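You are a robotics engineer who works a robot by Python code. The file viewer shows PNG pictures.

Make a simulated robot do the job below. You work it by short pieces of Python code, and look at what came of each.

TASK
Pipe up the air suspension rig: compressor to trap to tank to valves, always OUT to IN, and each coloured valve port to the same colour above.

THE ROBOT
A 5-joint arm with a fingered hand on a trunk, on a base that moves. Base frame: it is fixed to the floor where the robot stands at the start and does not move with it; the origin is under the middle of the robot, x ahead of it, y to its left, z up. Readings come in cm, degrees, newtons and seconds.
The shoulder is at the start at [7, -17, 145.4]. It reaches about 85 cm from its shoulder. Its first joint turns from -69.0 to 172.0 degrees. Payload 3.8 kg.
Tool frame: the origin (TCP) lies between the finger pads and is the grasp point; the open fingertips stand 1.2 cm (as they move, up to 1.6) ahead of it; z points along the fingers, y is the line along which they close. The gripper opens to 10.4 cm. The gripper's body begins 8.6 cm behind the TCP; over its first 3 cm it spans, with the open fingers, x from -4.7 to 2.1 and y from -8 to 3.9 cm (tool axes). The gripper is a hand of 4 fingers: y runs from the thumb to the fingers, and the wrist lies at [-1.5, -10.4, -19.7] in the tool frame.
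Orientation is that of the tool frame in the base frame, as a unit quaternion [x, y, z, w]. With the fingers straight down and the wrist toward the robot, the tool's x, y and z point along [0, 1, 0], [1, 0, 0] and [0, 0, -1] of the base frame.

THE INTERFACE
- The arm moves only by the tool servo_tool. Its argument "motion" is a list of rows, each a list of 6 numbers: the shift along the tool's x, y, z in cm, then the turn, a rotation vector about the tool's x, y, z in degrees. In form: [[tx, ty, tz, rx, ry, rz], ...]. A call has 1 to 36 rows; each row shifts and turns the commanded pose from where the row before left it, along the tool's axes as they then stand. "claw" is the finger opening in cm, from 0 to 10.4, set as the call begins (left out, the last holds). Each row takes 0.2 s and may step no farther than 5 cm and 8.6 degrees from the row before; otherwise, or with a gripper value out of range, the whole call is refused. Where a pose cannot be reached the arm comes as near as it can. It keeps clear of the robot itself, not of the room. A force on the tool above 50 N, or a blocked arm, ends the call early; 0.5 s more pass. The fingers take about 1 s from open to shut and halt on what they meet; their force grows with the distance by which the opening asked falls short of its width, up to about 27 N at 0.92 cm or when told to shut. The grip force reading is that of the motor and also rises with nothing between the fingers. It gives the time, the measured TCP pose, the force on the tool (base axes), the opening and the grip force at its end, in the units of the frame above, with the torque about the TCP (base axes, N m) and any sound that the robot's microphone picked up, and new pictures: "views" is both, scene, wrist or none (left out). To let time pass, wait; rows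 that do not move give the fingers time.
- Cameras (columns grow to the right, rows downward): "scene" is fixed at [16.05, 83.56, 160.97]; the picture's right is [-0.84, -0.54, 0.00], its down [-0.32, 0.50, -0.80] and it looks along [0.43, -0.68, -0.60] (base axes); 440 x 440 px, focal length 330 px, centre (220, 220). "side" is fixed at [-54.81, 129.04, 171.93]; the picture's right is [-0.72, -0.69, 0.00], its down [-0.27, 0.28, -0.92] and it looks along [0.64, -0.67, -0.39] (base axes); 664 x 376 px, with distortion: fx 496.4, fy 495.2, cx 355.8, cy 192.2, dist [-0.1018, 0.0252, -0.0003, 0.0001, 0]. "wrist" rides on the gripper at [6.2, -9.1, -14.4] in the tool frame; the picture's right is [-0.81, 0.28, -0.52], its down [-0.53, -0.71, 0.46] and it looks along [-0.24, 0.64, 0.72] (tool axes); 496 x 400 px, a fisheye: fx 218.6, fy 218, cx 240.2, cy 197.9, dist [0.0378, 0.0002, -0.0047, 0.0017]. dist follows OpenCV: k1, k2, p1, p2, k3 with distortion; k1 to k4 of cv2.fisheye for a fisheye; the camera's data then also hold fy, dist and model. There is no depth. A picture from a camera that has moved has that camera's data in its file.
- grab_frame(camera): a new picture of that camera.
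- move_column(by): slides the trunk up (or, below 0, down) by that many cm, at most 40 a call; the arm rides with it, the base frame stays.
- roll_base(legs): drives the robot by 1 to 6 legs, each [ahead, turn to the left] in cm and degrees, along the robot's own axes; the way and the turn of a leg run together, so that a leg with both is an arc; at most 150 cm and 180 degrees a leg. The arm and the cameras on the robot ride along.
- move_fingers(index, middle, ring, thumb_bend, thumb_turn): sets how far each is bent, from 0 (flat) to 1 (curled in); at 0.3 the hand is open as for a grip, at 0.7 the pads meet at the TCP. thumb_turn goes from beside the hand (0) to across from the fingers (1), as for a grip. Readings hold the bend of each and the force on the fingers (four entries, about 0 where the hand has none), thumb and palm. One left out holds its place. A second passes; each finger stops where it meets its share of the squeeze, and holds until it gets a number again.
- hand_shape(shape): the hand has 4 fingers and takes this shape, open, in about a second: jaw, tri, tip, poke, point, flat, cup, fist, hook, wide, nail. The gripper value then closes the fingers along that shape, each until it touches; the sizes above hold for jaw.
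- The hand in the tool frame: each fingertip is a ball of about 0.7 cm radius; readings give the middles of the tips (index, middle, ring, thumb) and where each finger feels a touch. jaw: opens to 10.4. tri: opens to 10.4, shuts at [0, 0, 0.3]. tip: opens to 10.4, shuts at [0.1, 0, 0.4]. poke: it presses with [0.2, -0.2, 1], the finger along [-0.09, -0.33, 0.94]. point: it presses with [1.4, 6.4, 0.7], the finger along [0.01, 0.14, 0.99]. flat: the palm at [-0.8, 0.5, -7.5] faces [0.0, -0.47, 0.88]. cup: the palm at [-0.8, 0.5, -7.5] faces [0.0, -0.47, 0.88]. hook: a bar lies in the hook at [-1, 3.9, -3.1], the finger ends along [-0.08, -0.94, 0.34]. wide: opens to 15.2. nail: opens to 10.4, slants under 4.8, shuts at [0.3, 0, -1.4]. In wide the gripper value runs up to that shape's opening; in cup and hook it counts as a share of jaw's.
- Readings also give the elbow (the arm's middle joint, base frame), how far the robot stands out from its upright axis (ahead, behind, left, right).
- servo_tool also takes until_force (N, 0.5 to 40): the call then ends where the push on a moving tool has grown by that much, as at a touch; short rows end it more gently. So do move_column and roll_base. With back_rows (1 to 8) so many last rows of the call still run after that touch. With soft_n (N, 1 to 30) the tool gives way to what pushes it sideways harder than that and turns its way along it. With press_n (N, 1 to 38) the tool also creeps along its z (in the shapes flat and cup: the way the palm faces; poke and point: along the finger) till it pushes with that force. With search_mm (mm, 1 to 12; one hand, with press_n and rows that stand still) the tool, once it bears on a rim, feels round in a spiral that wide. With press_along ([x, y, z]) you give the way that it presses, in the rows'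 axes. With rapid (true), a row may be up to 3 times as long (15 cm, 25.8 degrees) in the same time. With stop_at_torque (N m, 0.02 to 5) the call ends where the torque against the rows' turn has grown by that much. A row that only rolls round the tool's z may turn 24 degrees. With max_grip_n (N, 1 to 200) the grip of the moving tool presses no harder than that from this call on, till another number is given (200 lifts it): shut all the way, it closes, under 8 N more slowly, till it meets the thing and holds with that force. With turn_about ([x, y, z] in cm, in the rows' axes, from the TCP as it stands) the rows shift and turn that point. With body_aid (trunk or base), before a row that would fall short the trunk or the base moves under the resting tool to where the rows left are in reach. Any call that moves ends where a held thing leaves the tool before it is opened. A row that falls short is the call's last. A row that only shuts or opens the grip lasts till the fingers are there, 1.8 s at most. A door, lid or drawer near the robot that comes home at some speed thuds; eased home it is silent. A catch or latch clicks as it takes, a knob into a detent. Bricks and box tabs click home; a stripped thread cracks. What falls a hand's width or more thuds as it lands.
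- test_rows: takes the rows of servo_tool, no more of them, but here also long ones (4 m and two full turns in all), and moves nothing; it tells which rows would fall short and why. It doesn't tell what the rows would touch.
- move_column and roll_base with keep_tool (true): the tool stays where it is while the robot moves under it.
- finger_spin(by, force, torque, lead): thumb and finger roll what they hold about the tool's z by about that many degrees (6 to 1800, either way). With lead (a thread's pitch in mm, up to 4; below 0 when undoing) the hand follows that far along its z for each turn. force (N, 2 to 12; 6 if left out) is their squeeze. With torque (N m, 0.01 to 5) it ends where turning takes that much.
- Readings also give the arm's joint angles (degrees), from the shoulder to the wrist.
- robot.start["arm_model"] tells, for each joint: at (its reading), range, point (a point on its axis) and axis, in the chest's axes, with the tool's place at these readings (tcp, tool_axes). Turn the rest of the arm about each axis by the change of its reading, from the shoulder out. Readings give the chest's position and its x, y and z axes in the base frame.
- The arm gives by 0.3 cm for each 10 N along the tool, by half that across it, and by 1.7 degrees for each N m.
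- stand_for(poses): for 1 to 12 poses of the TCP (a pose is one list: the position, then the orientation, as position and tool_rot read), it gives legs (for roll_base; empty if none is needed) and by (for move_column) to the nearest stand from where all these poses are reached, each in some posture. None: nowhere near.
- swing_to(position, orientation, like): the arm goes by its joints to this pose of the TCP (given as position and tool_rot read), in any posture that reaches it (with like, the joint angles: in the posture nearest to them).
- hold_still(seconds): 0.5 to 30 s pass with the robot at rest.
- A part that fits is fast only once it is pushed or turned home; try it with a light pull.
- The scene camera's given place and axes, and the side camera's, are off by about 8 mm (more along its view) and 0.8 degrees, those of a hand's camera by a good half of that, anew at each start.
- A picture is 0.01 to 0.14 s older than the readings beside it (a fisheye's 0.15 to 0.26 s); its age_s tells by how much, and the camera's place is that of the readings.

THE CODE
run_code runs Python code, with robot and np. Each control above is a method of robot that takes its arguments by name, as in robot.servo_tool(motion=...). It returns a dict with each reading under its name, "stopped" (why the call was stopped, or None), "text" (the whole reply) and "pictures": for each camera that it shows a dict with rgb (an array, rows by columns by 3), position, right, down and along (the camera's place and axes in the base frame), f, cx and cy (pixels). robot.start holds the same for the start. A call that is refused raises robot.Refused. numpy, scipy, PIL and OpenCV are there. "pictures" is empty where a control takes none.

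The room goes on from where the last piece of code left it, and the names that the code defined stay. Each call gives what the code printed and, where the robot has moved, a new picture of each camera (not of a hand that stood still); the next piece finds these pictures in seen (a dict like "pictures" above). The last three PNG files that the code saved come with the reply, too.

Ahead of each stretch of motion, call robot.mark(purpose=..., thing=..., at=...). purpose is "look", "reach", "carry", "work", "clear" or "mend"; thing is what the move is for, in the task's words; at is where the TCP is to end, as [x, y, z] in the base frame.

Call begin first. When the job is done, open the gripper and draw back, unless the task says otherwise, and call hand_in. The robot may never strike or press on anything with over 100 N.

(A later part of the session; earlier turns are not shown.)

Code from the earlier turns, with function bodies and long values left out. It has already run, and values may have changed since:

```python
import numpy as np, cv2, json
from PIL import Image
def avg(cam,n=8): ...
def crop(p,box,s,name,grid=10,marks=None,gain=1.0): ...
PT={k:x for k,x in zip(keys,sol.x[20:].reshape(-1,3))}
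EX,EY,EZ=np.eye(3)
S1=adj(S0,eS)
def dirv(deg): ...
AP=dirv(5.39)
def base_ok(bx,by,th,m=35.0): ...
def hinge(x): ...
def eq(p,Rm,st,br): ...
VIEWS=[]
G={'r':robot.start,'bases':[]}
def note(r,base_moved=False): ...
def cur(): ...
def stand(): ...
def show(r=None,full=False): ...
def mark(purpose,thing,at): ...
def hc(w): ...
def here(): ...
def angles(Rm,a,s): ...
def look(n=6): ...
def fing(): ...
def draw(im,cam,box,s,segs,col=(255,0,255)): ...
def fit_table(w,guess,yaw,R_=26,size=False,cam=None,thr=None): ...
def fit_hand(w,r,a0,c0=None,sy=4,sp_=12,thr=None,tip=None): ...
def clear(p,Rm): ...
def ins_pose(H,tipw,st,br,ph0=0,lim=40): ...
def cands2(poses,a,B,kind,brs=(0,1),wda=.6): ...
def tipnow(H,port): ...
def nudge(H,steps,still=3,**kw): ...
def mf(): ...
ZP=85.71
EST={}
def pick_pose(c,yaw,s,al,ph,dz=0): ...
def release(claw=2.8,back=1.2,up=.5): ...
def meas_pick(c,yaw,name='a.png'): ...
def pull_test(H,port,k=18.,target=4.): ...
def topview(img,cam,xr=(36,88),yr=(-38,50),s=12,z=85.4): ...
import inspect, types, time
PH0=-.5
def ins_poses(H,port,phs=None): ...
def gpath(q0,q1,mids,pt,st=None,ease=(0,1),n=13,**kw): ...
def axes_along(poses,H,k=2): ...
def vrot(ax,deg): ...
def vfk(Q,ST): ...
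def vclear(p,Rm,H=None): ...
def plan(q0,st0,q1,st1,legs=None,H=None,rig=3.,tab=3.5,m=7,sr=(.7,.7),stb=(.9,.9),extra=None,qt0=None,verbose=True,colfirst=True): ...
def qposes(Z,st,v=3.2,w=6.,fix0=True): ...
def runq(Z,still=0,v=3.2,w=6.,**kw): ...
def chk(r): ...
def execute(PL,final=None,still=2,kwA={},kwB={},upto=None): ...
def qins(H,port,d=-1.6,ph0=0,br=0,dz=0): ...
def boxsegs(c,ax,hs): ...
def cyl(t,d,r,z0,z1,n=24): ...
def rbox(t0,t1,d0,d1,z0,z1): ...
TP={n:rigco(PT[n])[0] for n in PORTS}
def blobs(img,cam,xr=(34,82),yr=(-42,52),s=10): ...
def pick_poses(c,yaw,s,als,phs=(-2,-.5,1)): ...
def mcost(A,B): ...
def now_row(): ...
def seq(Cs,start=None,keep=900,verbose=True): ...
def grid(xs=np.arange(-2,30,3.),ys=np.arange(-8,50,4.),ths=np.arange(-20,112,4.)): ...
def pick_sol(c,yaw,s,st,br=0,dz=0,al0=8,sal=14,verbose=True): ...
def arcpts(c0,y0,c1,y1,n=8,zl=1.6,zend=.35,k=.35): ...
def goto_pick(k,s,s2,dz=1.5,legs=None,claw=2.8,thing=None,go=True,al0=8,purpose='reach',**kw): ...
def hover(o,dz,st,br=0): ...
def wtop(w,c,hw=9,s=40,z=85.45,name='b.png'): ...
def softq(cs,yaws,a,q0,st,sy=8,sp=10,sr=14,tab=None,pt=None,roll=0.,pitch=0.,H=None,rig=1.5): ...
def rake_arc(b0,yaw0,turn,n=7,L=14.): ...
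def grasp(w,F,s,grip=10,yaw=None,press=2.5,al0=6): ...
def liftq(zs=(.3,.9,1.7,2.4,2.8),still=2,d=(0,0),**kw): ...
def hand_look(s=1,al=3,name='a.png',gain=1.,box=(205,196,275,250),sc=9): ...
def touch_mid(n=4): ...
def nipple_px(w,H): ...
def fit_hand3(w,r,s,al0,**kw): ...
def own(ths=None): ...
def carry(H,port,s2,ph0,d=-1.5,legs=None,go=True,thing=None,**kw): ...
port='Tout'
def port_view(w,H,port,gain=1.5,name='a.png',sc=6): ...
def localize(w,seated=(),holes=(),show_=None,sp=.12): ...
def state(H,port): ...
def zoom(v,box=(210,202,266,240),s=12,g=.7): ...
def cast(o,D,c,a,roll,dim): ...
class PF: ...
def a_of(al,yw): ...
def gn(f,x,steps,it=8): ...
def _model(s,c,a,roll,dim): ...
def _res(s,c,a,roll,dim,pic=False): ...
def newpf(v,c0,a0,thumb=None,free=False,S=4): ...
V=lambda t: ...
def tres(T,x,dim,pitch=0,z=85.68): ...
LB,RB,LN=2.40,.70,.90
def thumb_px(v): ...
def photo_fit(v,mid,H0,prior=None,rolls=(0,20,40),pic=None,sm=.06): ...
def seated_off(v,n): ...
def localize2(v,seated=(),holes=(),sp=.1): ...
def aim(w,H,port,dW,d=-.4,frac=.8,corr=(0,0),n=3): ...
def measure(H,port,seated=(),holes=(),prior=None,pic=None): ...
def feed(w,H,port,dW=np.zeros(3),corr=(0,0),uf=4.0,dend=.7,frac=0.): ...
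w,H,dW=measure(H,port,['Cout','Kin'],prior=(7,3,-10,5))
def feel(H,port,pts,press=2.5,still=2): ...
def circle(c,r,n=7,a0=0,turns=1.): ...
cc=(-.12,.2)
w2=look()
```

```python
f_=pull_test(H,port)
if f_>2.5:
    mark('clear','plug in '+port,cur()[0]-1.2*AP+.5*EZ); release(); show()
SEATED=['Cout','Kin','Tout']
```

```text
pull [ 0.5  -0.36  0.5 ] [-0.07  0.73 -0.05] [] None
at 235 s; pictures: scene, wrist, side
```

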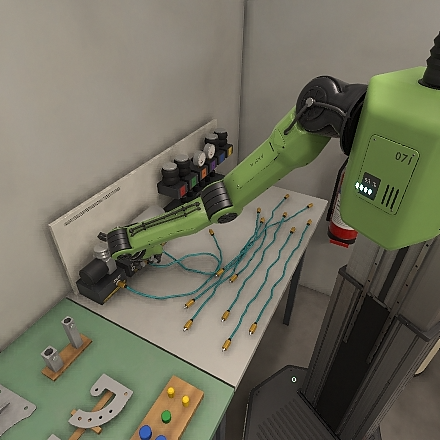

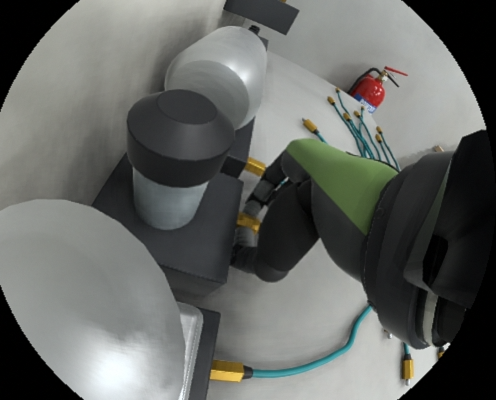

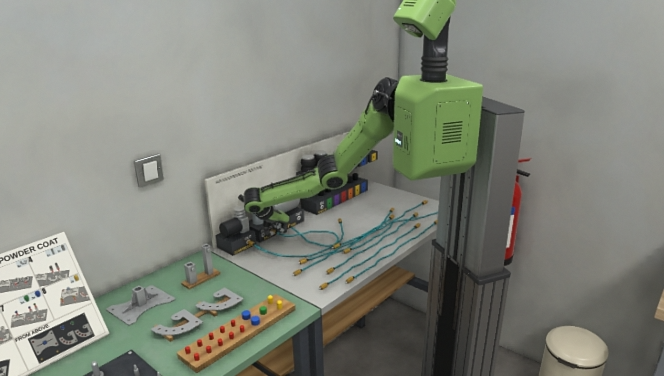

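```python
nudge(H,[(0,-.15,0),(0,-.3,0),(0,-.42,0)],still=2); state(H,port); f_=mf()[1]
if f_>2.5:
    mark('clear','plug in '+port,cur()[0]-1.2*AP+.5*EZ); release(); show()
```

```text
t 236.1 None | tip [ 0.12  0.61 -0.02] F lat/in/up [1.7 5.5 0.5] gf 26.7 w 0.57 [] [0.37, 0.39, -1.42] [0.52, -0.97, -1.57]
t 238.8 stop None p [76.83 31.78 86.49] F [-0.7, 0.3, 0.3] T [0.02, 0.01, 0.0] w 2.92 gf 0.1 q [  16.1   30.5   55.3 -101.8  146.3] st [ 15.31  21.05  66.23 142.11] fkerr [-0.11 -0.01 -0.09] [ 0.1   0.04 -0.02]
   > joints allow a turn about the tool's z of: [0.0, 0.0]
at 239 s; pictures: scene, wrist, side
```

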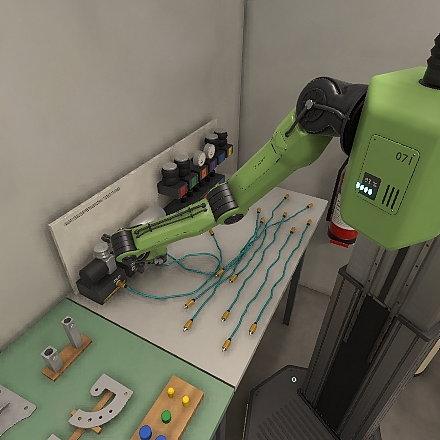

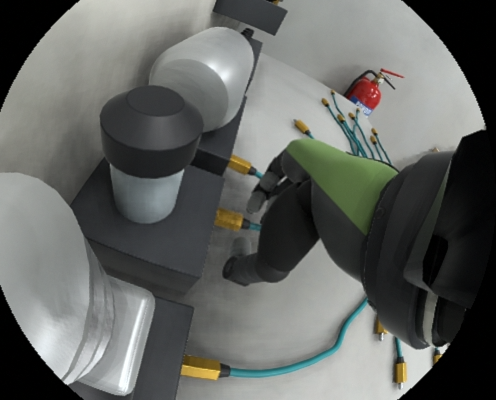

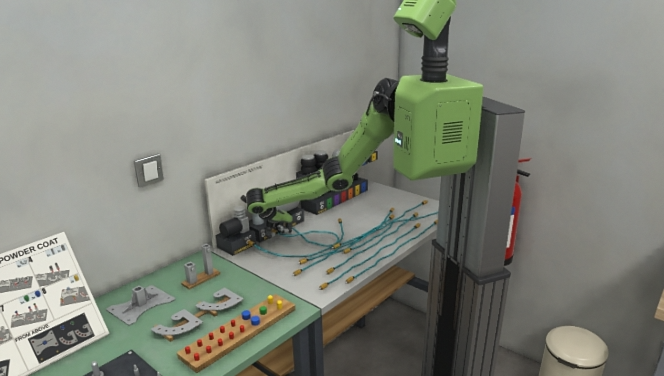

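```python
def pull_test(H,port,target=5.):
    f=mf(); d=.25+(-f[1]+target)/16.5; dz=f[2]*.04; dl=f[0]*.04
    mark('work','light pull on the plug in '+port,cur()[0]-d*AP)
    nudge(H,[(dl*u,-d*u,dz*u) for u in(.3,.6,.8,.93,1)],still=2); state(H,port); return mf()[1]
w=look(); sc=avg('scene',8); Image.fromarray(topview(sc,S1,s=11)).save('a.png')
F=fit_table(w,*EST['2R'],R_=14); print(F['c'],F['yaw'],F['inl']); print([tuple(np.round(b,1).tolist()) for b in blobs(sc,S1)])
wtop(w,np.array([68,6,0]),hw=14,s=30)
```

```text
[70.37  5.52 85.71] -39.00370103439315 0.8166666666666667
[(79.6, 43.0, 7.6), (78.8, 46.5, 1.5), (71.0, 6.4, 3.2), (63.0, -15.5, 2.9), (58.8, -10.5, 2.8), (57.8, 36.5, 4.1), (57.9, -31.4, 3.2), (57.3, 21.6, 3.6), (53.8, 42.5, 3.9), (53.0, -18.6, 2.5), (52.3, 21.4, 3.6), (47.1, -30.3, 3.5), (46.9, 34.5, 3.8), (46.6, -11.2, 3.1), (43.2, -19.1, 3.0), (41.9, 41.9, 3.6), (38.6, 34.0, 3.7), (34.8, -21.2, 9.0)]
at 239 s; pictures: a.png, b.png
```

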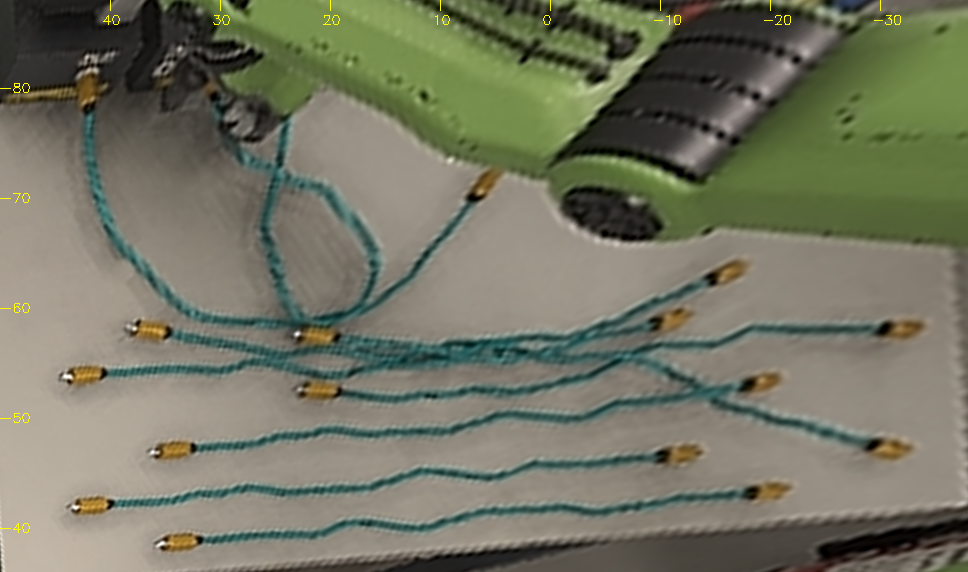

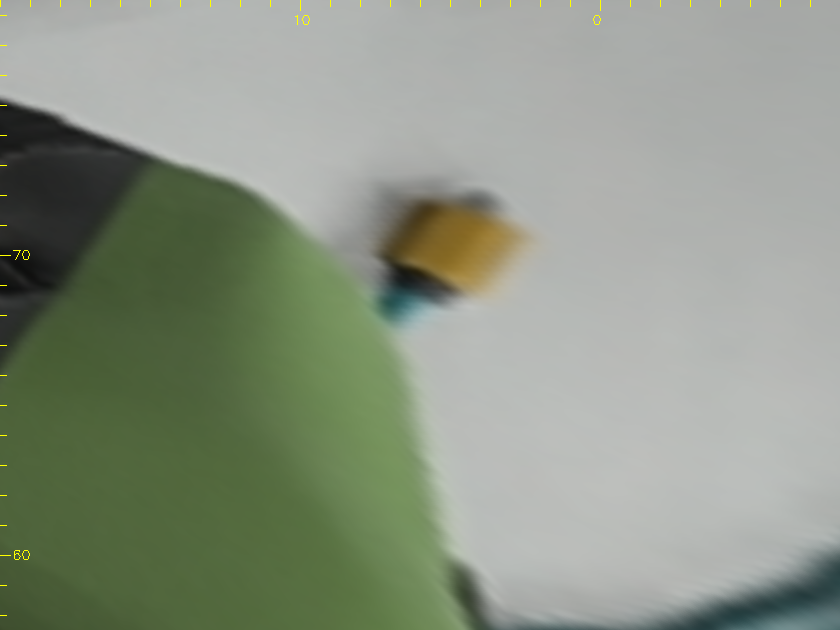

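```python
EST['2R']=(np.array([71.1,6.2,ZP]),-32.); GB=.6
def pick_poses(c,yaw,s,als,phs=(-2,-.5,1),al0=12,dys=(0,)):
    return [(*pick_pose(c,yaw+dy,s,al,s*ph),al,s*ph,((ph-PH0)/2.5)**2+((al-al0)/16)**2+(dy/6)**2) for al in als for ph in phs for dy in dys]
def nomH(s,al,z=-1.55):
    a=a_of(al,-5)*[s,1,1]; return dict(a=a,tip=np.array([.32,-.07,z])+a*(LB/2+LN+GB-.15),al=al)
B=grid(ths=np.arange(0,90,3.))
for al_ in (10,20):
    Cs=[cands2(pick_poses(*EST['2R'],1,(al_,),dys=(0,5)),dirv(-32),B,'pick',brs=(0,)),cands2(ins_poses(nomH(1,al_+2),'Tin'),AP,B,'ins',brs=(0,),wda=1.2)]
    print([len(c_) for c_ in Cs],[round(c_[:,7].min(),1) for c_ in Cs]); o=seq(Cs)
v=VIEWS[-2][0]; segs=cyl(TP['Cout']-1.6,4.5,2.2,97,99.3)
ims=[]
for t in (209,214.8,231.5):
    v=V(t); ims.append(draw(crop(v,(0,0,300,400),1.5 if 0 else 2,None,grid=0),hc(v),(0,0,300,400),2,segs))
Image.fromarray(np.hstack(ims)).save('a.png')
```

```text
[241, 1145] [np.float64(0.2), np.float64(0.1)]
total 4.8
[[ 15.3  21.   42.  146.4  10.   -0.5   0.    0.2  13.   25.3  49.6 -94.7 154.4  -0.1]
 [ 15.3  21.   63.  143.5  12.   10.    0.    0.2  20.9  26.3  51.2 -90.1 144.2  -0.4]]
[393, 2220] [np.float64(0.5), np.float64(0.1)]
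total 6.7
[[ 15.3  21.   48.  144.5  20.   -0.5   0.    2.6  -0.5  29.3  66.1 -96.7 163.6   0.4]
 [ 15.3  21.   66.  144.8  22.   14.    0.    0.4  12.3  28.   58.3 -84.1 156.   -0. ]]
at 239 s; pictures: a.png
```

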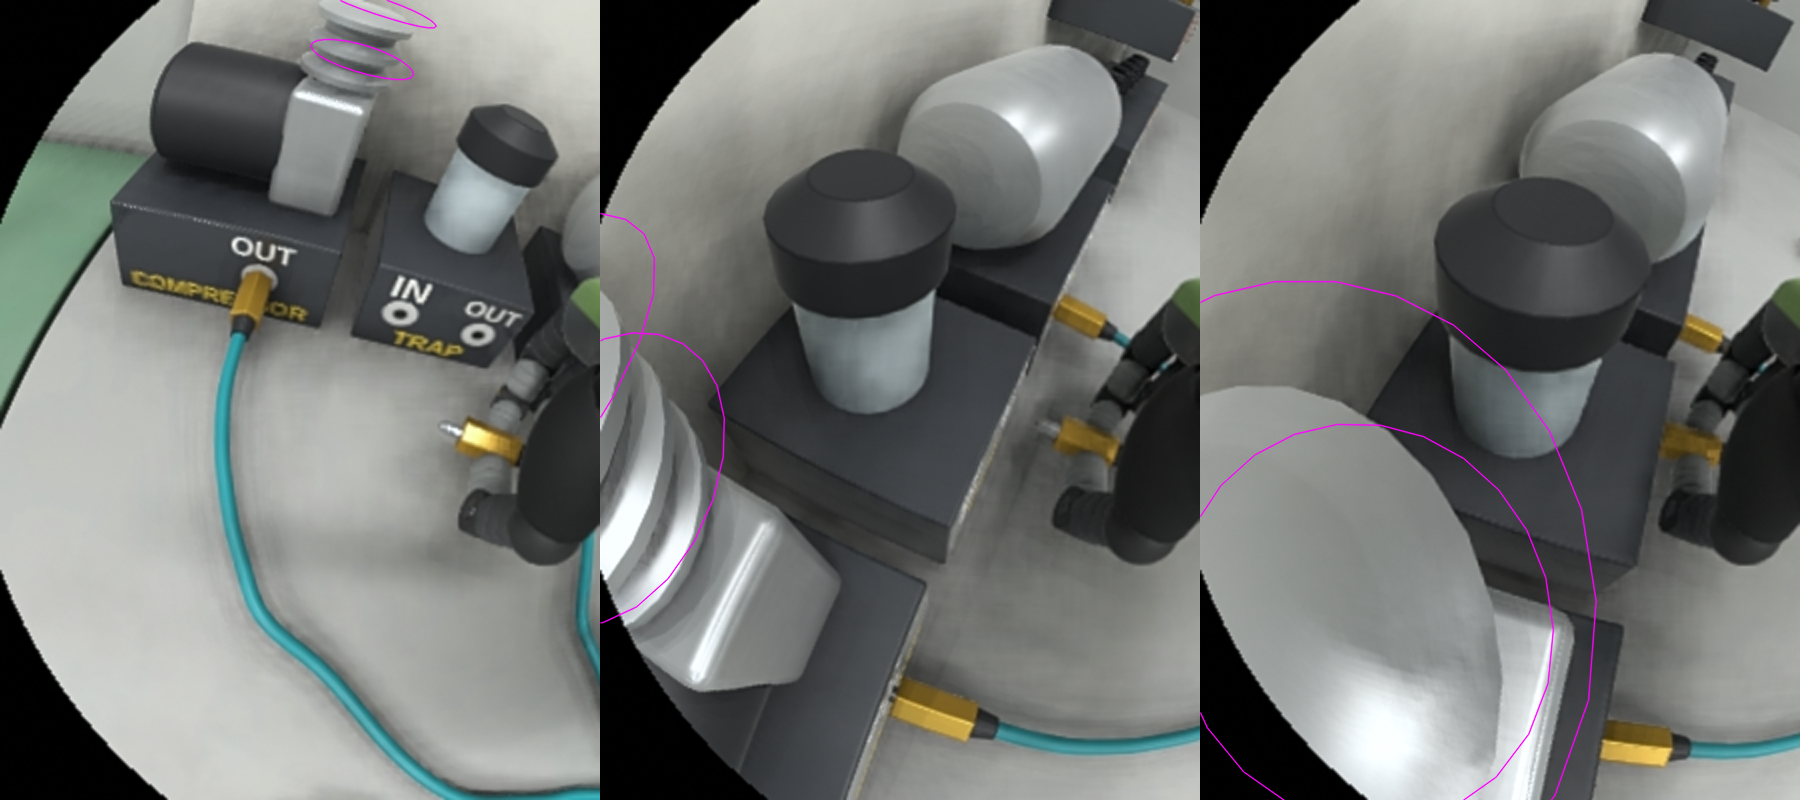

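```python
s2=np.r_[stand()[:2],45,145.2]
PL=goto_pick('2R',1,s2,thing='free end of the compressor hose',al0=16,tab=5,stb=(.6,.9),go=False)
```

```text
al 16.4 s*ph -0.5 dyaw 0.0 cost 0.0 [  6.  27.  59. -97. 161.]
cost 3 legs [[0, -21.23426468733001]] qt [  10.   30.   63. -107.  162.]
[[  76   32   91    2    5  -13  -79   15   30   56 -103  148]
 [  76   31   91    3    5  -16  -77   14   30   59 -104  152]
 [  75   30   91    4    5  -19  -74   12   30   61 -106  157]
 [  74   29   91    4    5  -21  -71   10   30   63 -107  162]
 [  75   27   91    4    5  -23  -71   10   30   63 -107  162]
 [  75   23   91    4    5  -27  -71   10   30   63 -107  162]
 [  75   16   91    4    5  -33  -71   10   30   63 -107  162]
 [  74   12   91    5    5  -38  -71   10   30   63 -107  162]
 [  73    7   91    4    5  -42  -71   10   30   63 -107  162]
 [  73    7   91    4    5  -43  -70    9   30   63 -108  164]
 [  72    7   90    4    4  -44  -71    8   29   64 -107  164]
 [  71    7   89    4    3  -40  -71    6   28   64 -104  164]]
at 239 s; pictures: none, as the robot has not moved
```

```python
s2=np.r_[stand()[:2],43.5,145.6]
PL=goto_pick('2R',1,s2,thing='free end of the compressor hose',al0=14,tab=5,stb=(.6,.9),verbose=False)
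w,F=meas_pick(*EST['2R'])
```

```text
al 13.6 s*ph -0.5 dyaw -0.0 cost 0.0 [  9.  26.  55. -97. 158.]
rows 4 clear [2.2  5.25] every row is in reach
al 13.8 s*ph -0.5 dyaw -0.0 cost 0.0 [  9.  26.  56. -97. 158.]
rows 6 clear [3.05 1.3 ] every row is in reach
t 244.0 stop None p [70.72  6.15 85.83] F [-0.6, 0.1, -0.8] T [-0.02, 0.02, 0.03] w 2.92 gf 0.1 q [   7.1   27.1   61.2 -100.2  159.1] st [ 15.33  21.09  43.52 145.35] fkerr [-0.01 -0.2   0.1 ] [-0.14  0.13  0.01]
   > mean force: [0.57, -0.04, -0.14]
   > joints allow a turn about the tool's z of: [0.0, 0.0]
ff [0.1, 0.0, 0.0, 0.0, 0.1, 0.0] tips [[0.21, 2.22, -1.38], [-0.9, -0.46, -4.7], [-2.47, -0.64, -5.63], [0.17, -2.18, -1.5]] bend [0.71, 0.93, 0.95, 0.5, 1.0]
plug [70.93  6.19 85.71] moved [-0.17 -0.01  0.  ] yaw -35.7 inl 0.77
at 244 s; pictures: scene, wrist, side, a.png
```

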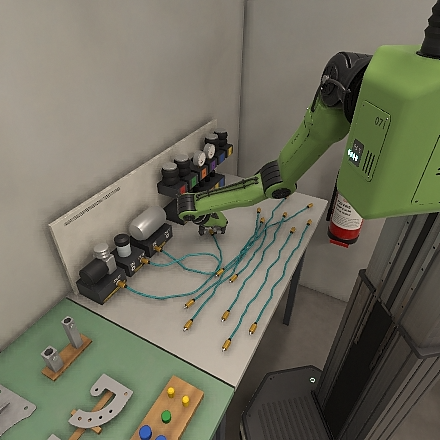

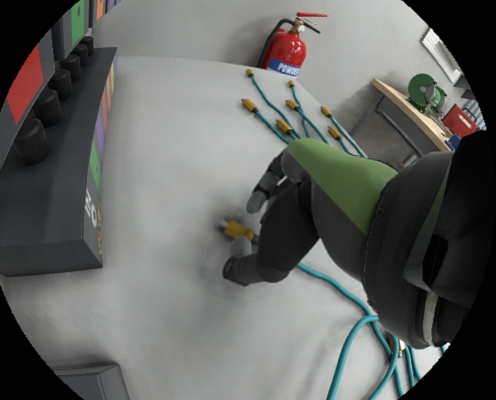

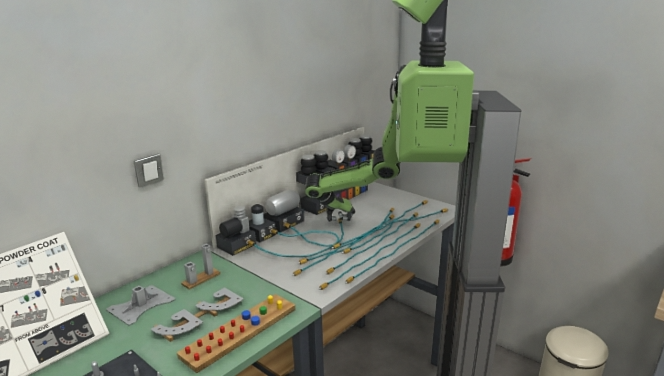

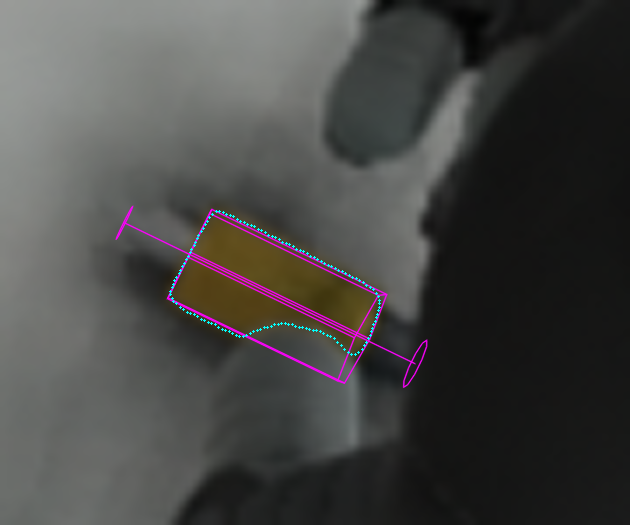

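```python
ZG=85.72
def hand_fit(al,pic=None):
    w=look(10); mid=touch_mid(3); a0=a_of(al,-4); H0=dict(c=mid+a0*(GB-.15),a=a0,al=al,yaw=-4)
    Hc=fit_hand(w,G['r'],a0,c0=mid,sy=3,sp_=3); H=photo_fit(w,mid,Hc,prior=(al+2,3,-4,5),pic=pic); print('mid',np.round(mid,2)); return w,H
def show_hand(w,H,name='a.png',g=.7):
    b2=(205,196,275,250); A=zoom(w,b2,8,g); Image.fromarray(np.hstack([A,draw(A.copy(),hc(w),b2,8,H['segs'])])).save(name)
def take(w,F,al0,thing,dest,yaw=None,zs=(.3,.9,1.7,2.4,2.8),d=(0,0)):
    mark('reach',thing,np.r_[F['c'][:2],84.3]); a=grasp(w,F,1,al0=al0,yaw=yaw); al=angles(cur()[1],a,1)[0]
    mark('carry',thing+' to '+dest,cur()[0]+[0,0,zs[-1]]); liftq(zs,d=d,claw=0,max_grip_n=200); show(); fing()
    if G['r']['grasp_force']<10: return None,None
    w,H=hand_fit(al); H['al0']=al; show_hand(w,H); return w,H
w,H=take(w,F,13,'free end of the compressor hose','trap IN',yaw=-33.5)
```

```text
al 14.5 s*ph -0.5 dyaw 0.0 cost 0.0 [  9.  26.  56. -97. 160.]
shift [-0.3   0.13 -1.51]
down [1.5, -0.3, 3.5] [None, None, None, [-0.22, -2.49, -0.79]] [70.5   6.56 84.28]
t 248.4 stop None p [70.49  6.51 84.26] F [0.0, -0.2, 1.6] T [0.0, -0.03, 0.01] w 0.7 gf 4.6 q [  9.1  26.1  55.9 -97.5 160.2] st [ 15.34  21.08  43.54 145.35] fkerr [ 0.02 -0.02 -0.01] [ 0.08 -0.   -0.  ]
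   > mean force: [0.04, -0.06, 2.6]
   > touch: [[0.41, 0.61, -1.42], -, -, [0.2, -0.78, -1.38]]
   > joints allow a turn about the tool's z of: [0.0, 0.0]
ff [9.2, 0.0, 0.0, 0.1, 9.3, 0.0] tips [[0.32, 1.04, -1.42], [-0.77, -0.27, -5.84], [-2.52, -0.43, -6.52], [0.33, -1.29, -1.45]] bend [0.75, 1.0, 1.0, 0.5, 1.0]
t 250.0 stop None p [70.45  6.35 87.13] F [-0.1, -0.1, 0.5] T [-0.01, 0.01, 0.0] w 0.57 gf 12.4 q [   6.    27.4   65.  -103.6  161.5] st [ 15.35  21.08  43.54 145.35] fkerr [-0.02 -0.05  0.13] [ 0.04 -0.04  0.15]
   > mean force: [-0.29, 0.14, -0.26]
   > touch: [[0.55, 0.46, -1.44], -, -, [0.25, -0.8, -1.34]]
   > joints allow a turn about the tool's z of: [0.0, 0.0]
ff [10.8, 0.0, 0.1, 0.1, 10.9, 0.0] tips [[0.57, 0.94, -1.26], [-0.75, -0.17, -5.82], [-2.52, -0.43, -6.52], [0.33, -1.29, -1.45]] bend [0.75, 1.0, 1.0, 0.5, 1.0]
photo al 11.6 yaw -3.8 roll 42 x [ 0.58 -0.01  0.  ] sd [1.8 1.5] tip [ 2.97 -0.36 -0.85] noise 28 [(13, 137), (12, 68), (12, 68)]
mid [ 0.35 -0.17 -1.39]
at 250 s; pictures: scene, wrist, side, a.png
```

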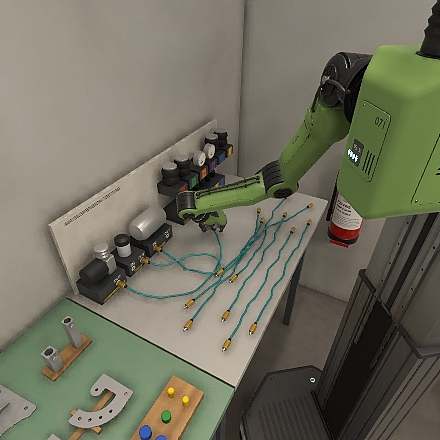

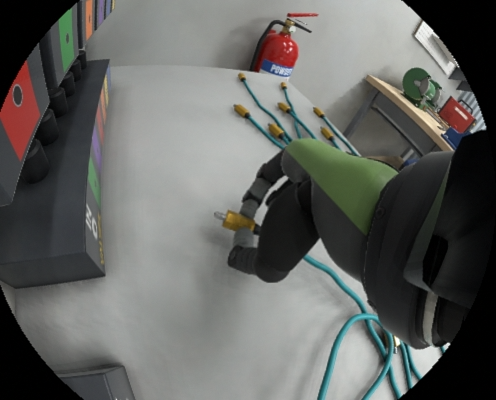

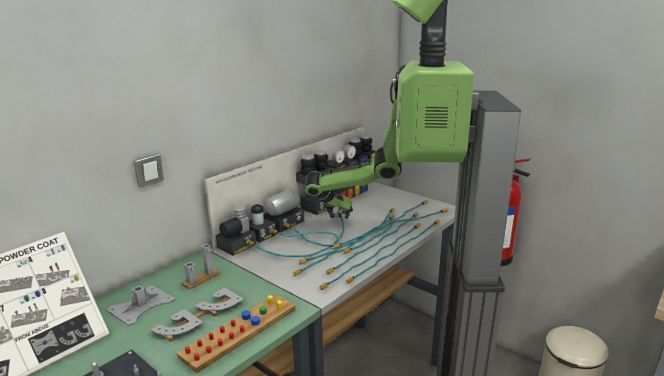

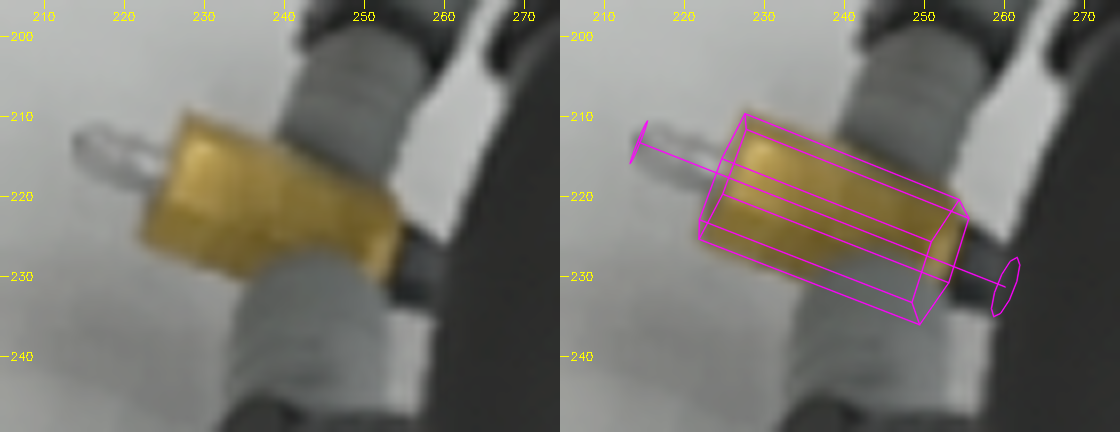

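```python
port='Tin'
o=seq([cands2(ins_poses(H,port),AP,own(),'ins',brs=(0,),wda=1.2)])
PL=carry(H,port,o[0][:4],o[0][5],d=-1.2,go=False,tab=8,stb=(1.5,1.2),sr=(.7,.55),rig=2.5)
```

```text
total 1.8
[[ 15.3  21.1  61.5 144.6  11.6  12.    0.    0.2  20.9  25.1  50.8 -87.3 142.8  -0.3]]
roll 11.7
cost 64 legs [[0, 18.0]] qt [  13.   28.   71. -107.  164.]
[[  75    7   93    3    8  -32   11    9   31   70 -107  164]
 [  78    9   95    2   10  -31   15   10   32   73 -104  165]
 [  78   11   95    2    9  -31   13   11   30   72 -103  165]
 [  76   13   95    3    9  -32   10   13   28   71 -107  164]
 [  76   15   95    3    9  -30   10   13   28   71 -107  164]
 [  77   20   95    3    9  -26   10   13   28   71 -107  164]
 [  77   24   95    3    9  -22   10   13   28   71 -107  164]
 [  76   28   95    2    9  -18   10   13   28   71 -107  164]
 [  76   32   95    3    9  -14   10   13   28   71 -107  164]
 [  76   33   94    3    8  -15    9   15   27   70 -107  165]
 [  76   35   94    3    8  -15    8   18   26   67 -105  165]
 [  75   36   89    2    3   -8    5   17   24   61  -95  158]]
along the way in: [(-3, (12, [4.0, 1.7])), (0, (12, [1.7, 1.7])), (0.9, (12, [0.8, 1.7]))]
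at 250 s; pictures: none, as the robot has not moved
```

```python
src=inspect.getsource(plan).replace("colfirst=True):","colfirst=True,hi=None):").replace("hi=max(st0[3],st1[3]);","hi=max(st0[3],st1[3],hi or 0); moved=moved or hi>st0[3]+.3;")
import linecache
def redefine(src,name):
    fn='<%s_%d>'%(name,len(linecache.cache)); linecache.cache[fn]=(len(src),None,src.splitlines(True),fn); exec(compile(src,fn,'exec'),globals())
redefine(src,'plan')
PL=carry(H,port,o[0][:4],o[0][5],d=-1.2,go=False,tab=6,stb=(1.5,.5),sr=(.7,.6),rig=3,hi=148.5)
```

```text
roll 11.7
cost 5 legs [[0, 18.0]] qt [  15.   25.   63. -101.  153.]
[[  71    8   92    5    6  -29    4    7   27   65 -103  160]
 [  72   10   92    6    7  -27    3   10   27   64 -103  158]
 [  74   12   93    6    7  -25    2   12   26   64 -102  156]
 [  75   14   93    5    8  -22    1   15   25   63 -101  153]
 [  75   16   93    5    8  -20    1   15   25   63 -101  153]
 [  75   21   93    4    8  -16    1   15   25   63 -101  153]
 [  75   25   93    4    8  -12    1   15   25   63 -101  153]
 [  75   29   93    4    8   -8    1   15   25   63 -101  153]
 [  74   33   93    4    8   -4    1   15   25   63 -101  153]
 [  74   34   89    3    3   -3    1   15   25   62  -99  152]
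 [  75   35   89    2    3    0    0   16   25   60  -96  149]
 [  75   35   88    2    2    2    0   17   24   58  -93  147]]
along the way in: [(-3, (12, [4.0, 1.7])), (0, (12, [1.7, 1.7])), (0.9, (12, [0.8, 1.7]))]
at 250 s; pictures: none, as the robot has not moved
```

```python
PL=carry(H,port,o[0][:4],o[0][5],d=-1.2,tab=6,stb=(1.5,.5),sr=(.7,.6),rig=3,hi=148.5,verbose=False,thing='compressor hose end to trap IN')
w,H,dW=measure(H,port,['Cout','Kin','Tout'],prior=(13,3,-4,5)); show_hand(w,H)
```

```text
roll 11.7
along the way in: [(-3, (12, [4.0, 1.7])), (0, (12, [1.7, 1.7])), (0.9, (12, [0.8, 1.7]))]
roll 11.7
rows 5 clear [4.95 5.61] every row is in reach
roll 11.8
rows 6 clear [2.86 1.75] every row is in reach
t 256.6 stop None p [76.21 35.99 85.98] F [-1.5, 0.1, 1.0] T [-0.06, 0.01, -0.01] w 0.58 gf 12.7 q [ 18.3  24.4  54.5 -89.1 144. ] st [ 15.17  21.15  61.59 144.92] fkerr [ 0.22 -0.16 -0.09] [ 0.06 -0.07  0.  ]
   > mean force: [-0.58, -0.44, 0.23]
   > touch: [[0.28, 0.44, -1.41], -, -, [0.24, -0.85, -1.48]]
   > joints allow a turn about the tool's z of: [0.0, 0.0]
ff [13.6, 0.0, 0.0, 0.0, 13.5, 0.0] tips [[0.48, 0.9, -1.32], [-0.75, -0.17, -5.82], [-2.52, -0.43, -6.52], [0.24, -1.36, -1.51]] bend [0.75, 1.0, 1.0, 0.5, 1.0]
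photo al 10.9 yaw -10.4 roll 35 x [ 0.59  0.03 -0.01] sd [1.7 1.4] tip [ 2.94 -0.65 -0.95] noise 21 [(11, 40)]
hand shift [0.04 0.   0.06] sd [0.04 0.1  0.06] [('Cout', [1.0, -0.0, 0.03], [-0.06, 23.23, 0.19], 79), ('Kin', [0.68, -0.0, -0.73], [0.07, 34.87, -2.88], 35), ('Tout', [0.84, -0.0, -0.55], [-0.02, 23.8, 2.0], 19)]
tip rel [ 0.14 -1.09  0.13] axis left/up [6.2 1.8]
at 257 s; pictures: scene, wrist, side, a.png
```

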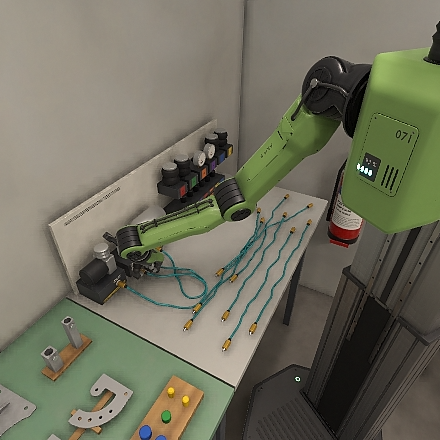

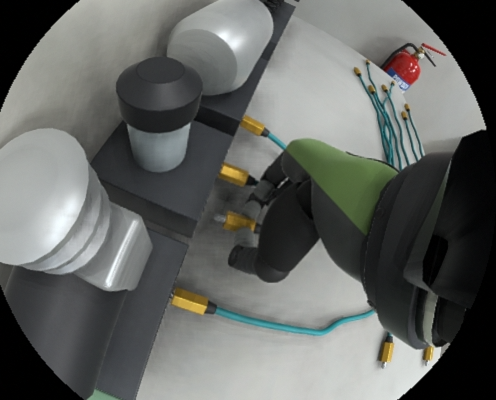

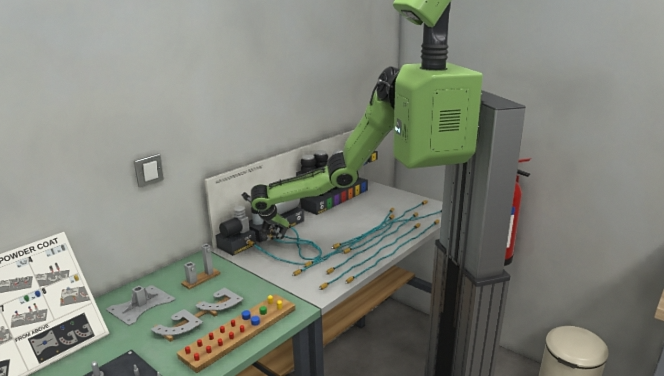

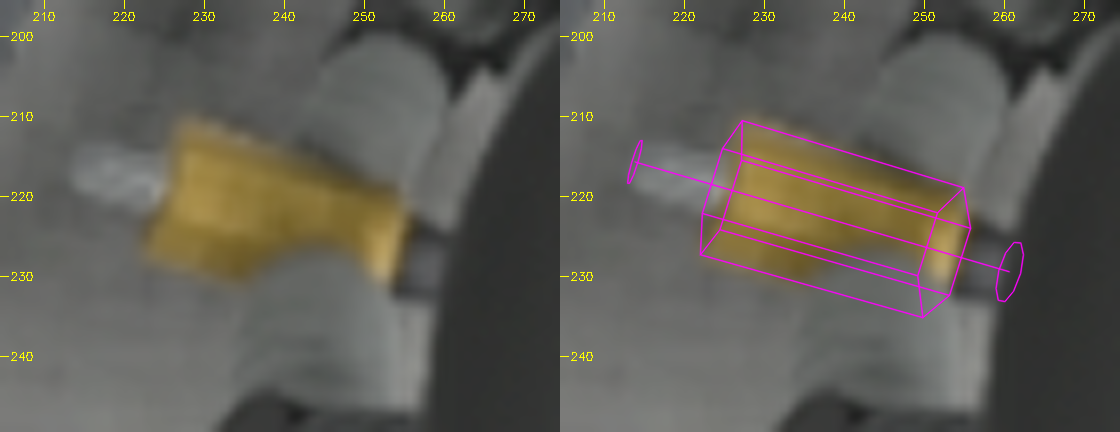

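```python
feed(w,H,port,dW,corr=(-.04,.02),uf=3.0,frac=.6)
w,H,dW=measure(H,port,['Cout','Kin','Tout'],prior=(12,2,-7,5)); show_hand(w,H)
```

```text
clear [0.84 1.59]
t 258.7 None | tip [ 0.08 -0.68  0.02] F lat/in/up [-0.3  0.4 -0.1] gf 12.3 w 0.46 [] [0.24, 0.5, -1.31] [0.17, -0.86, -1.45]
['a touch in row 4; it went on from row 11'] 10
photo al 11.6 yaw -13.6 roll 35 x [ 0.56 -0.04  0.02] sd [1.5 1.5] tip [ 2.85 -0.83 -0.91] noise 24 [(11, 51)]
hand shift [0.01 0.   0.07] sd [0.04 0.1  0.06] [('Cout', [1.0, 0.0, 0.03], [-0.04, 24.44, 0.38], 157), ('Kin', [0.67, 0.0, -0.74], [0.09, 34.87, -2.31], 42), ('Tout', [0.83, -0.0, -0.56], [0.01, 25.45, 1.15], 64)]
tip rel [ 0.23 -0.74 -0.03] axis left/up [5.8 0.7]
at 259 s; pictures: scene, wrist, side, a.png
```

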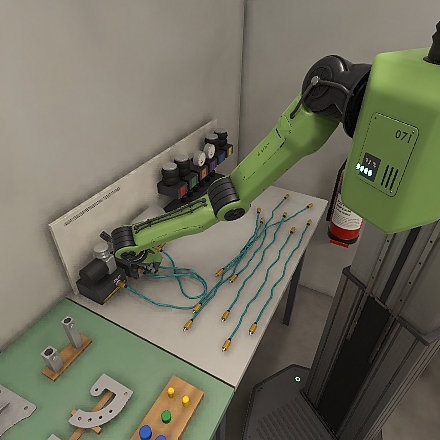

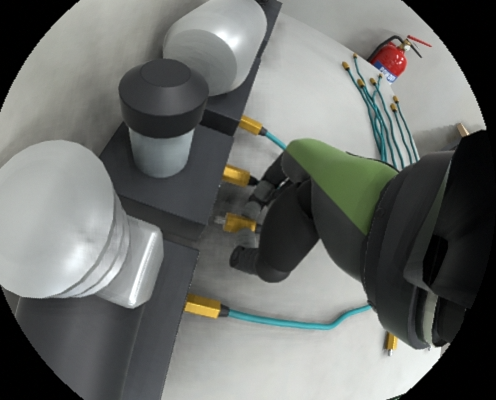

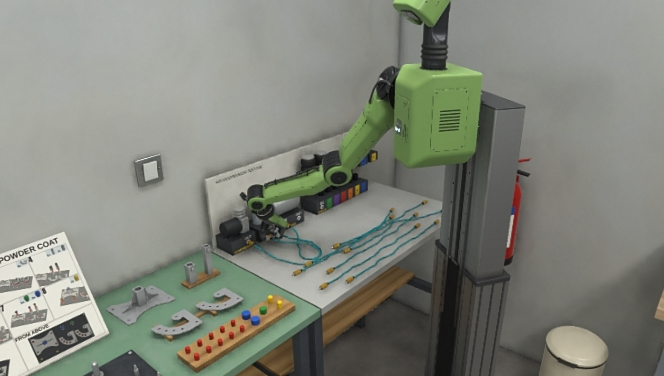

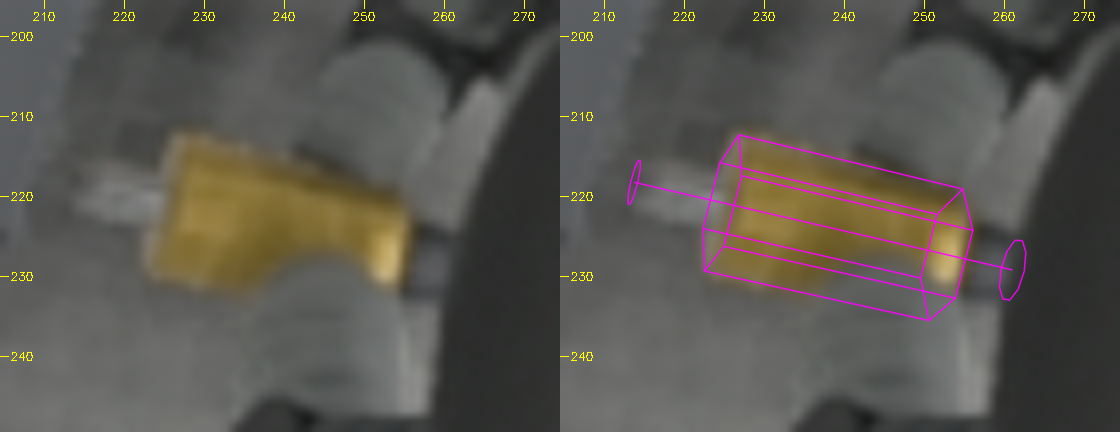

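```python
st=stand(); Hn=nomH(1,11.5,-1.4); Hn['a']=a_of(11.5,-8)
def nb_clear(p,Rm,ports):
    """distance of the fingers' bones from seated plugs"""
    bones=[((.35,.9,-1.35),(.4,2.6,-2.6),.72),((.4,2.6,-2.6),(.6,4.6,-4.6),.85),((.25,-1.3,-1.55),(.2,-3.5,-1.5),.8),((.2,-3.5,-1.5),(0,-4.3,-5),.95),((-.9,1,-3.2),(-.9,2.5,-4.5),.8)]
    X=np.vstack([np.linspace(a_,b_,7) for a_,b_,r_ in bones]); rr=np.repeat([b_[2] for b_ in bones],7); X=p+X@Rm.T; out=[]
    for n in ports:
        d=-(X-PT[n])@AP; rad=np.linalg.norm(X-PT[n]+np.outer(d,AP),axis=1)
        out.append(np.minimum(np.hypot(hinge(d-2.45),hinge(rad-.7))+np.minimum(rad-.7,0)*(d<2.45),np.hypot(hinge(d-5),rad-.42))-rr)
    return float(np.min(out))
print('now',nb_clear(*here(),['Tout']),angles(here()[1],AP,1))
for th in (61.6,66,69,72,75):
    for h in (141.5,144.9):
        s2=np.r_[st[:2],th,h]; o=ins_pose(Hn,PT[port]+.9*AP,s2,0,5)
        if o: print(th,h,round(o[2],1),np.round(eq(o[0],o[1],s2,0)[1]),np.round(clear(o[0],o[1]),1),round(nb_clear(o[0],o[1],['Tout']),2),round(nb_clear(o[0],o[1],['Cout']),2),base_ok(*s2[:3]))
```

```text
now -0.13124613872132473 (np.float64(11.10940045677833), np.float64(10.885066383578154), np.float64(-7.832793475728591))
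61.6 141.5 9.8 [ 24.  26.  52. -95. 144.] [0.3 1.8] -0.03 1.82 True
61.6 144.9 11.8 [ 26.  25.  42. -85. 144.] [0.3 1.8] -0.15 1.87 True
66 141.5 4.7 [ 22.  29.  50. -97. 146.] [0.3 1.9] 0.26 1.73 True
66 144.9 7.1 [ 25.  28.  40. -87. 146.] [0.3 1.8] 0.14 1.76 True
69 141.5 1.2 [ 22.  31.  48. -97. 147.] [0.3 1.7] 0.45 1.63 True
69 144.9 3.8 [ 24.  29.  37. -88. 147.] [0.3 1.9] 0.31 1.71 True
72 141.5 -2.4 [ 21.  33.  45. -98. 148.] [0.3 1.5] 0.64 1.52 True
72 144.9 0.7 [ 24.  31.  34. -88. 148.] [0.3 1.7] 0.48 1.62 True
75 141.5 -5.8 [ 20.  34.  41. -98. 149.] [0.3 1.2] 0.79 1.39 True
75 144.9 -2.4 [ 24.  33.  30. -87. 149.] [0.3 1.5] 0.64 1.52 True
at 259 s; pictures: none, as the robot has not moved
```

```python
for d_,t_ in ((2.5,7),(2.5,8),(3,8)):
    s2=np.array([*(st[:2]+d_*dirv(st[2]+t_/2)[:2]),st[2]+t_,st[3]]); o=ins_pose(Hn,PT[port]+.9*AP,s2,0,5); print(d_,t_,round(o[2],1),np.round(eq(o[0],o[1],s2,0)[1]),round(nb_clear(o[0],o[1],['Tout']),2))
mark('mend','level the hand for trap IN',cur()[0]-1.2*AP)
nudge(H,[(.1,-.4,.1),(.3,-.9,.25),(.4,-1.2,.35)],still=0)
r=note(robot.roll_base(legs=[[2.5,7.]],keep_tool=True),True); show(); print(angles(here()[1],AP,1),tipnow(H,port))
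```

```text
2.5 7 1.3 [ 19.  30.  44. -92. 148.] 0.44
2.5 8 0.2 [ 19.  30.  43. -92. 149.] 0.5
3 8 -0.4 [ 18.  30.  44. -93. 149.] 0.53
t 261.7 stop None p [75.24 36.57 86.36] F [0.5, -0.7, -0.3] T [-0.01, 0.0, 0.04] w 0.46 gf 12.7 q [ 19.4  23.8  53.8 -92.2 147.2] st [ 15.35  21.06  62.02 144.75] fkerr [-0.06  0.06  0.15] [-0.05  0.02 -0.06]
   > touch: [[0.37, 0.54, -1.29], -, -, [0.14, -0.85, -1.52]]
   > cut short: leg 1
(np.float64(11.319326024698963), np.float64(10.51390747062559), np.float64(-7.728933893879167)) [ 0.72 -1.98  0.23]
at 262 s; pictures: scene, wrist, side
```

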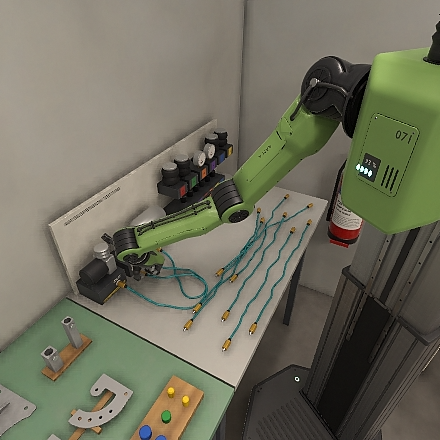

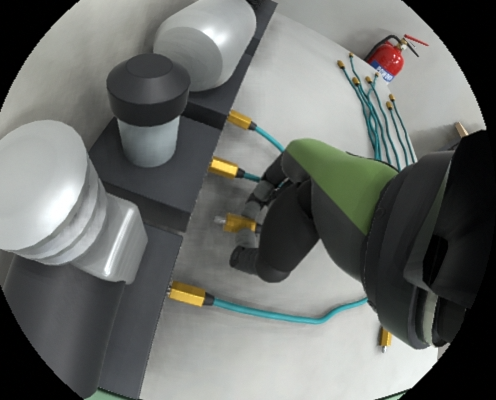

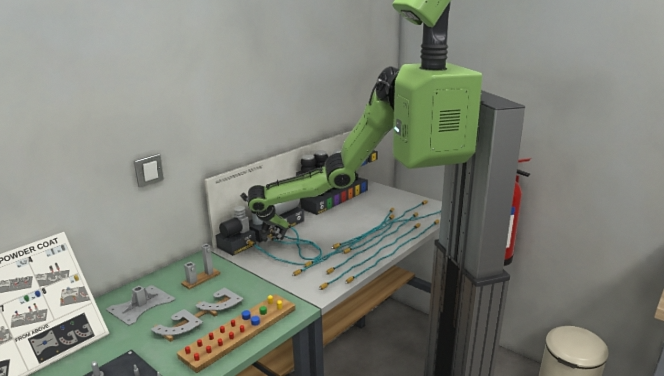

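```python
st=stand(); s2=np.array([*(st[:2]+2.5*dirv(st[2]+3.25)[:2]),st[2]+6.5,st[3]])
Hc=dict(H,a=a_of(11.5,-9)); Hc['tip']=H['c']+Hc['a']*(LB/2+LN)
PL=carry(Hc,port,s2,2,d=-1.2,legs=[[2.5,6.5]],tab=3.6,stb=(1.2,.9),sr=(.3,.4),rig=2.8,hi=146.5,verbose=1,go=False)
if PL['cost']<25:
    mark('mend','level the hand for trap IN',PT[port]-4*AP); execute(PL,qins(Hc,port,-1.2,2))
    w,H,dW=measure(H,port,['Cout','Kin','Tout'],prior=(12,2,-9,5)); show_hand(w,H); print(nb_clear(*here(),['Tout']))
```

```text
roll -0.2
cost 4 legs [[2.5, 6.5]] qt [  18.   26.   54. -104.  152.]
[[  75   36   90    2    4    5    0   19   24   54  -94  148]
 [  75   34   90    2    4    2   -1   19   25   54  -97  149]
 [  74   33   91    3    5    0   -2   19   25   54 -101  150]
 [  74   31   91    3    5   -3   -3   18   26   54 -104  152]
 [  74   34   91    3    5   -1   -3   18   26   54 -104  152]
 [  74   40   91    3    5    4   -3   18   26   54 -104  152]
 [  74   39   90    3    4    3   -2   18   27   54 -105  152]
 [  75   38   90    2    4    1   -2   18   27   54 -106  153]
 [  75   37   90    2    3    1   -1   17   28   53 -104  153]]
along the way in: [(-3, (-1, [2.1, 1.6])), (0, (0, [1.3, 1.6])), (0.9, (1, [0.4, 1.7]))]
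rows 5 clear [3.37 3.69] every row is in reach
roll -0.1
rows 6 clear [1.35 1.63] every row is in reach
t 267.8 stop None p [76.1  35.82 86.02] F [0.7, -0.2, -0.1] T [0.0, -0.03, -0.01] w 0.37 gf 11.7 q [ 15.   28.5  51.5 -96.8 151.5] st [ 16.44  23.37  68.51 144.86] fkerr [-0.07  0.07 -0.13] [ 0.05  0.06 -0.04]
   > mean force: [0.17, -0.24, -0.83]
   > touch: [[0.84, 0.33, -1.32], -, -, [0.29, -0.93, -1.49]]
   > joints allow a turn about the tool's z of: [0.0, 0.0]
ff [12.0, 0.1, 0.1, 0.0, 11.8, 0.1] tips [[1.12, 0.66, -1.35], [-0.78, -0.23, -5.8], [-2.5, -0.39, -6.51], [-0.01, -1.26, -1.45]] bend [0.75, 1.0, 1.0, 0.5, 1.0]
photo al 9.3 yaw -22.7 roll 29 x [ 0.6   0.04 -0.  ] sd [1.5 1.2] tip [ 2.76 -1.24 -1.  ] noise 42 [(6, 157)]
hand shift [ 0.11 -0.    0.01] sd [0.05 0.1  0.06] [('Cout', [0.99, -0.0, -0.16], [-0.13, 34.69, -0.05], 130), ('Kin', [0.58, 0.0, -0.81], [0.01, 46.13, -3.01], 26), ('Tout', [0.73, 0.0, -0.68], [-0.1, 32.62, 0.48], 39)]
tip rel [ 0.66 -1.16  0.1 ] axis left/up [13.6  2.3]
0.49603627137007955
at 268 s; pictures: scene, wrist, side, a.png
```

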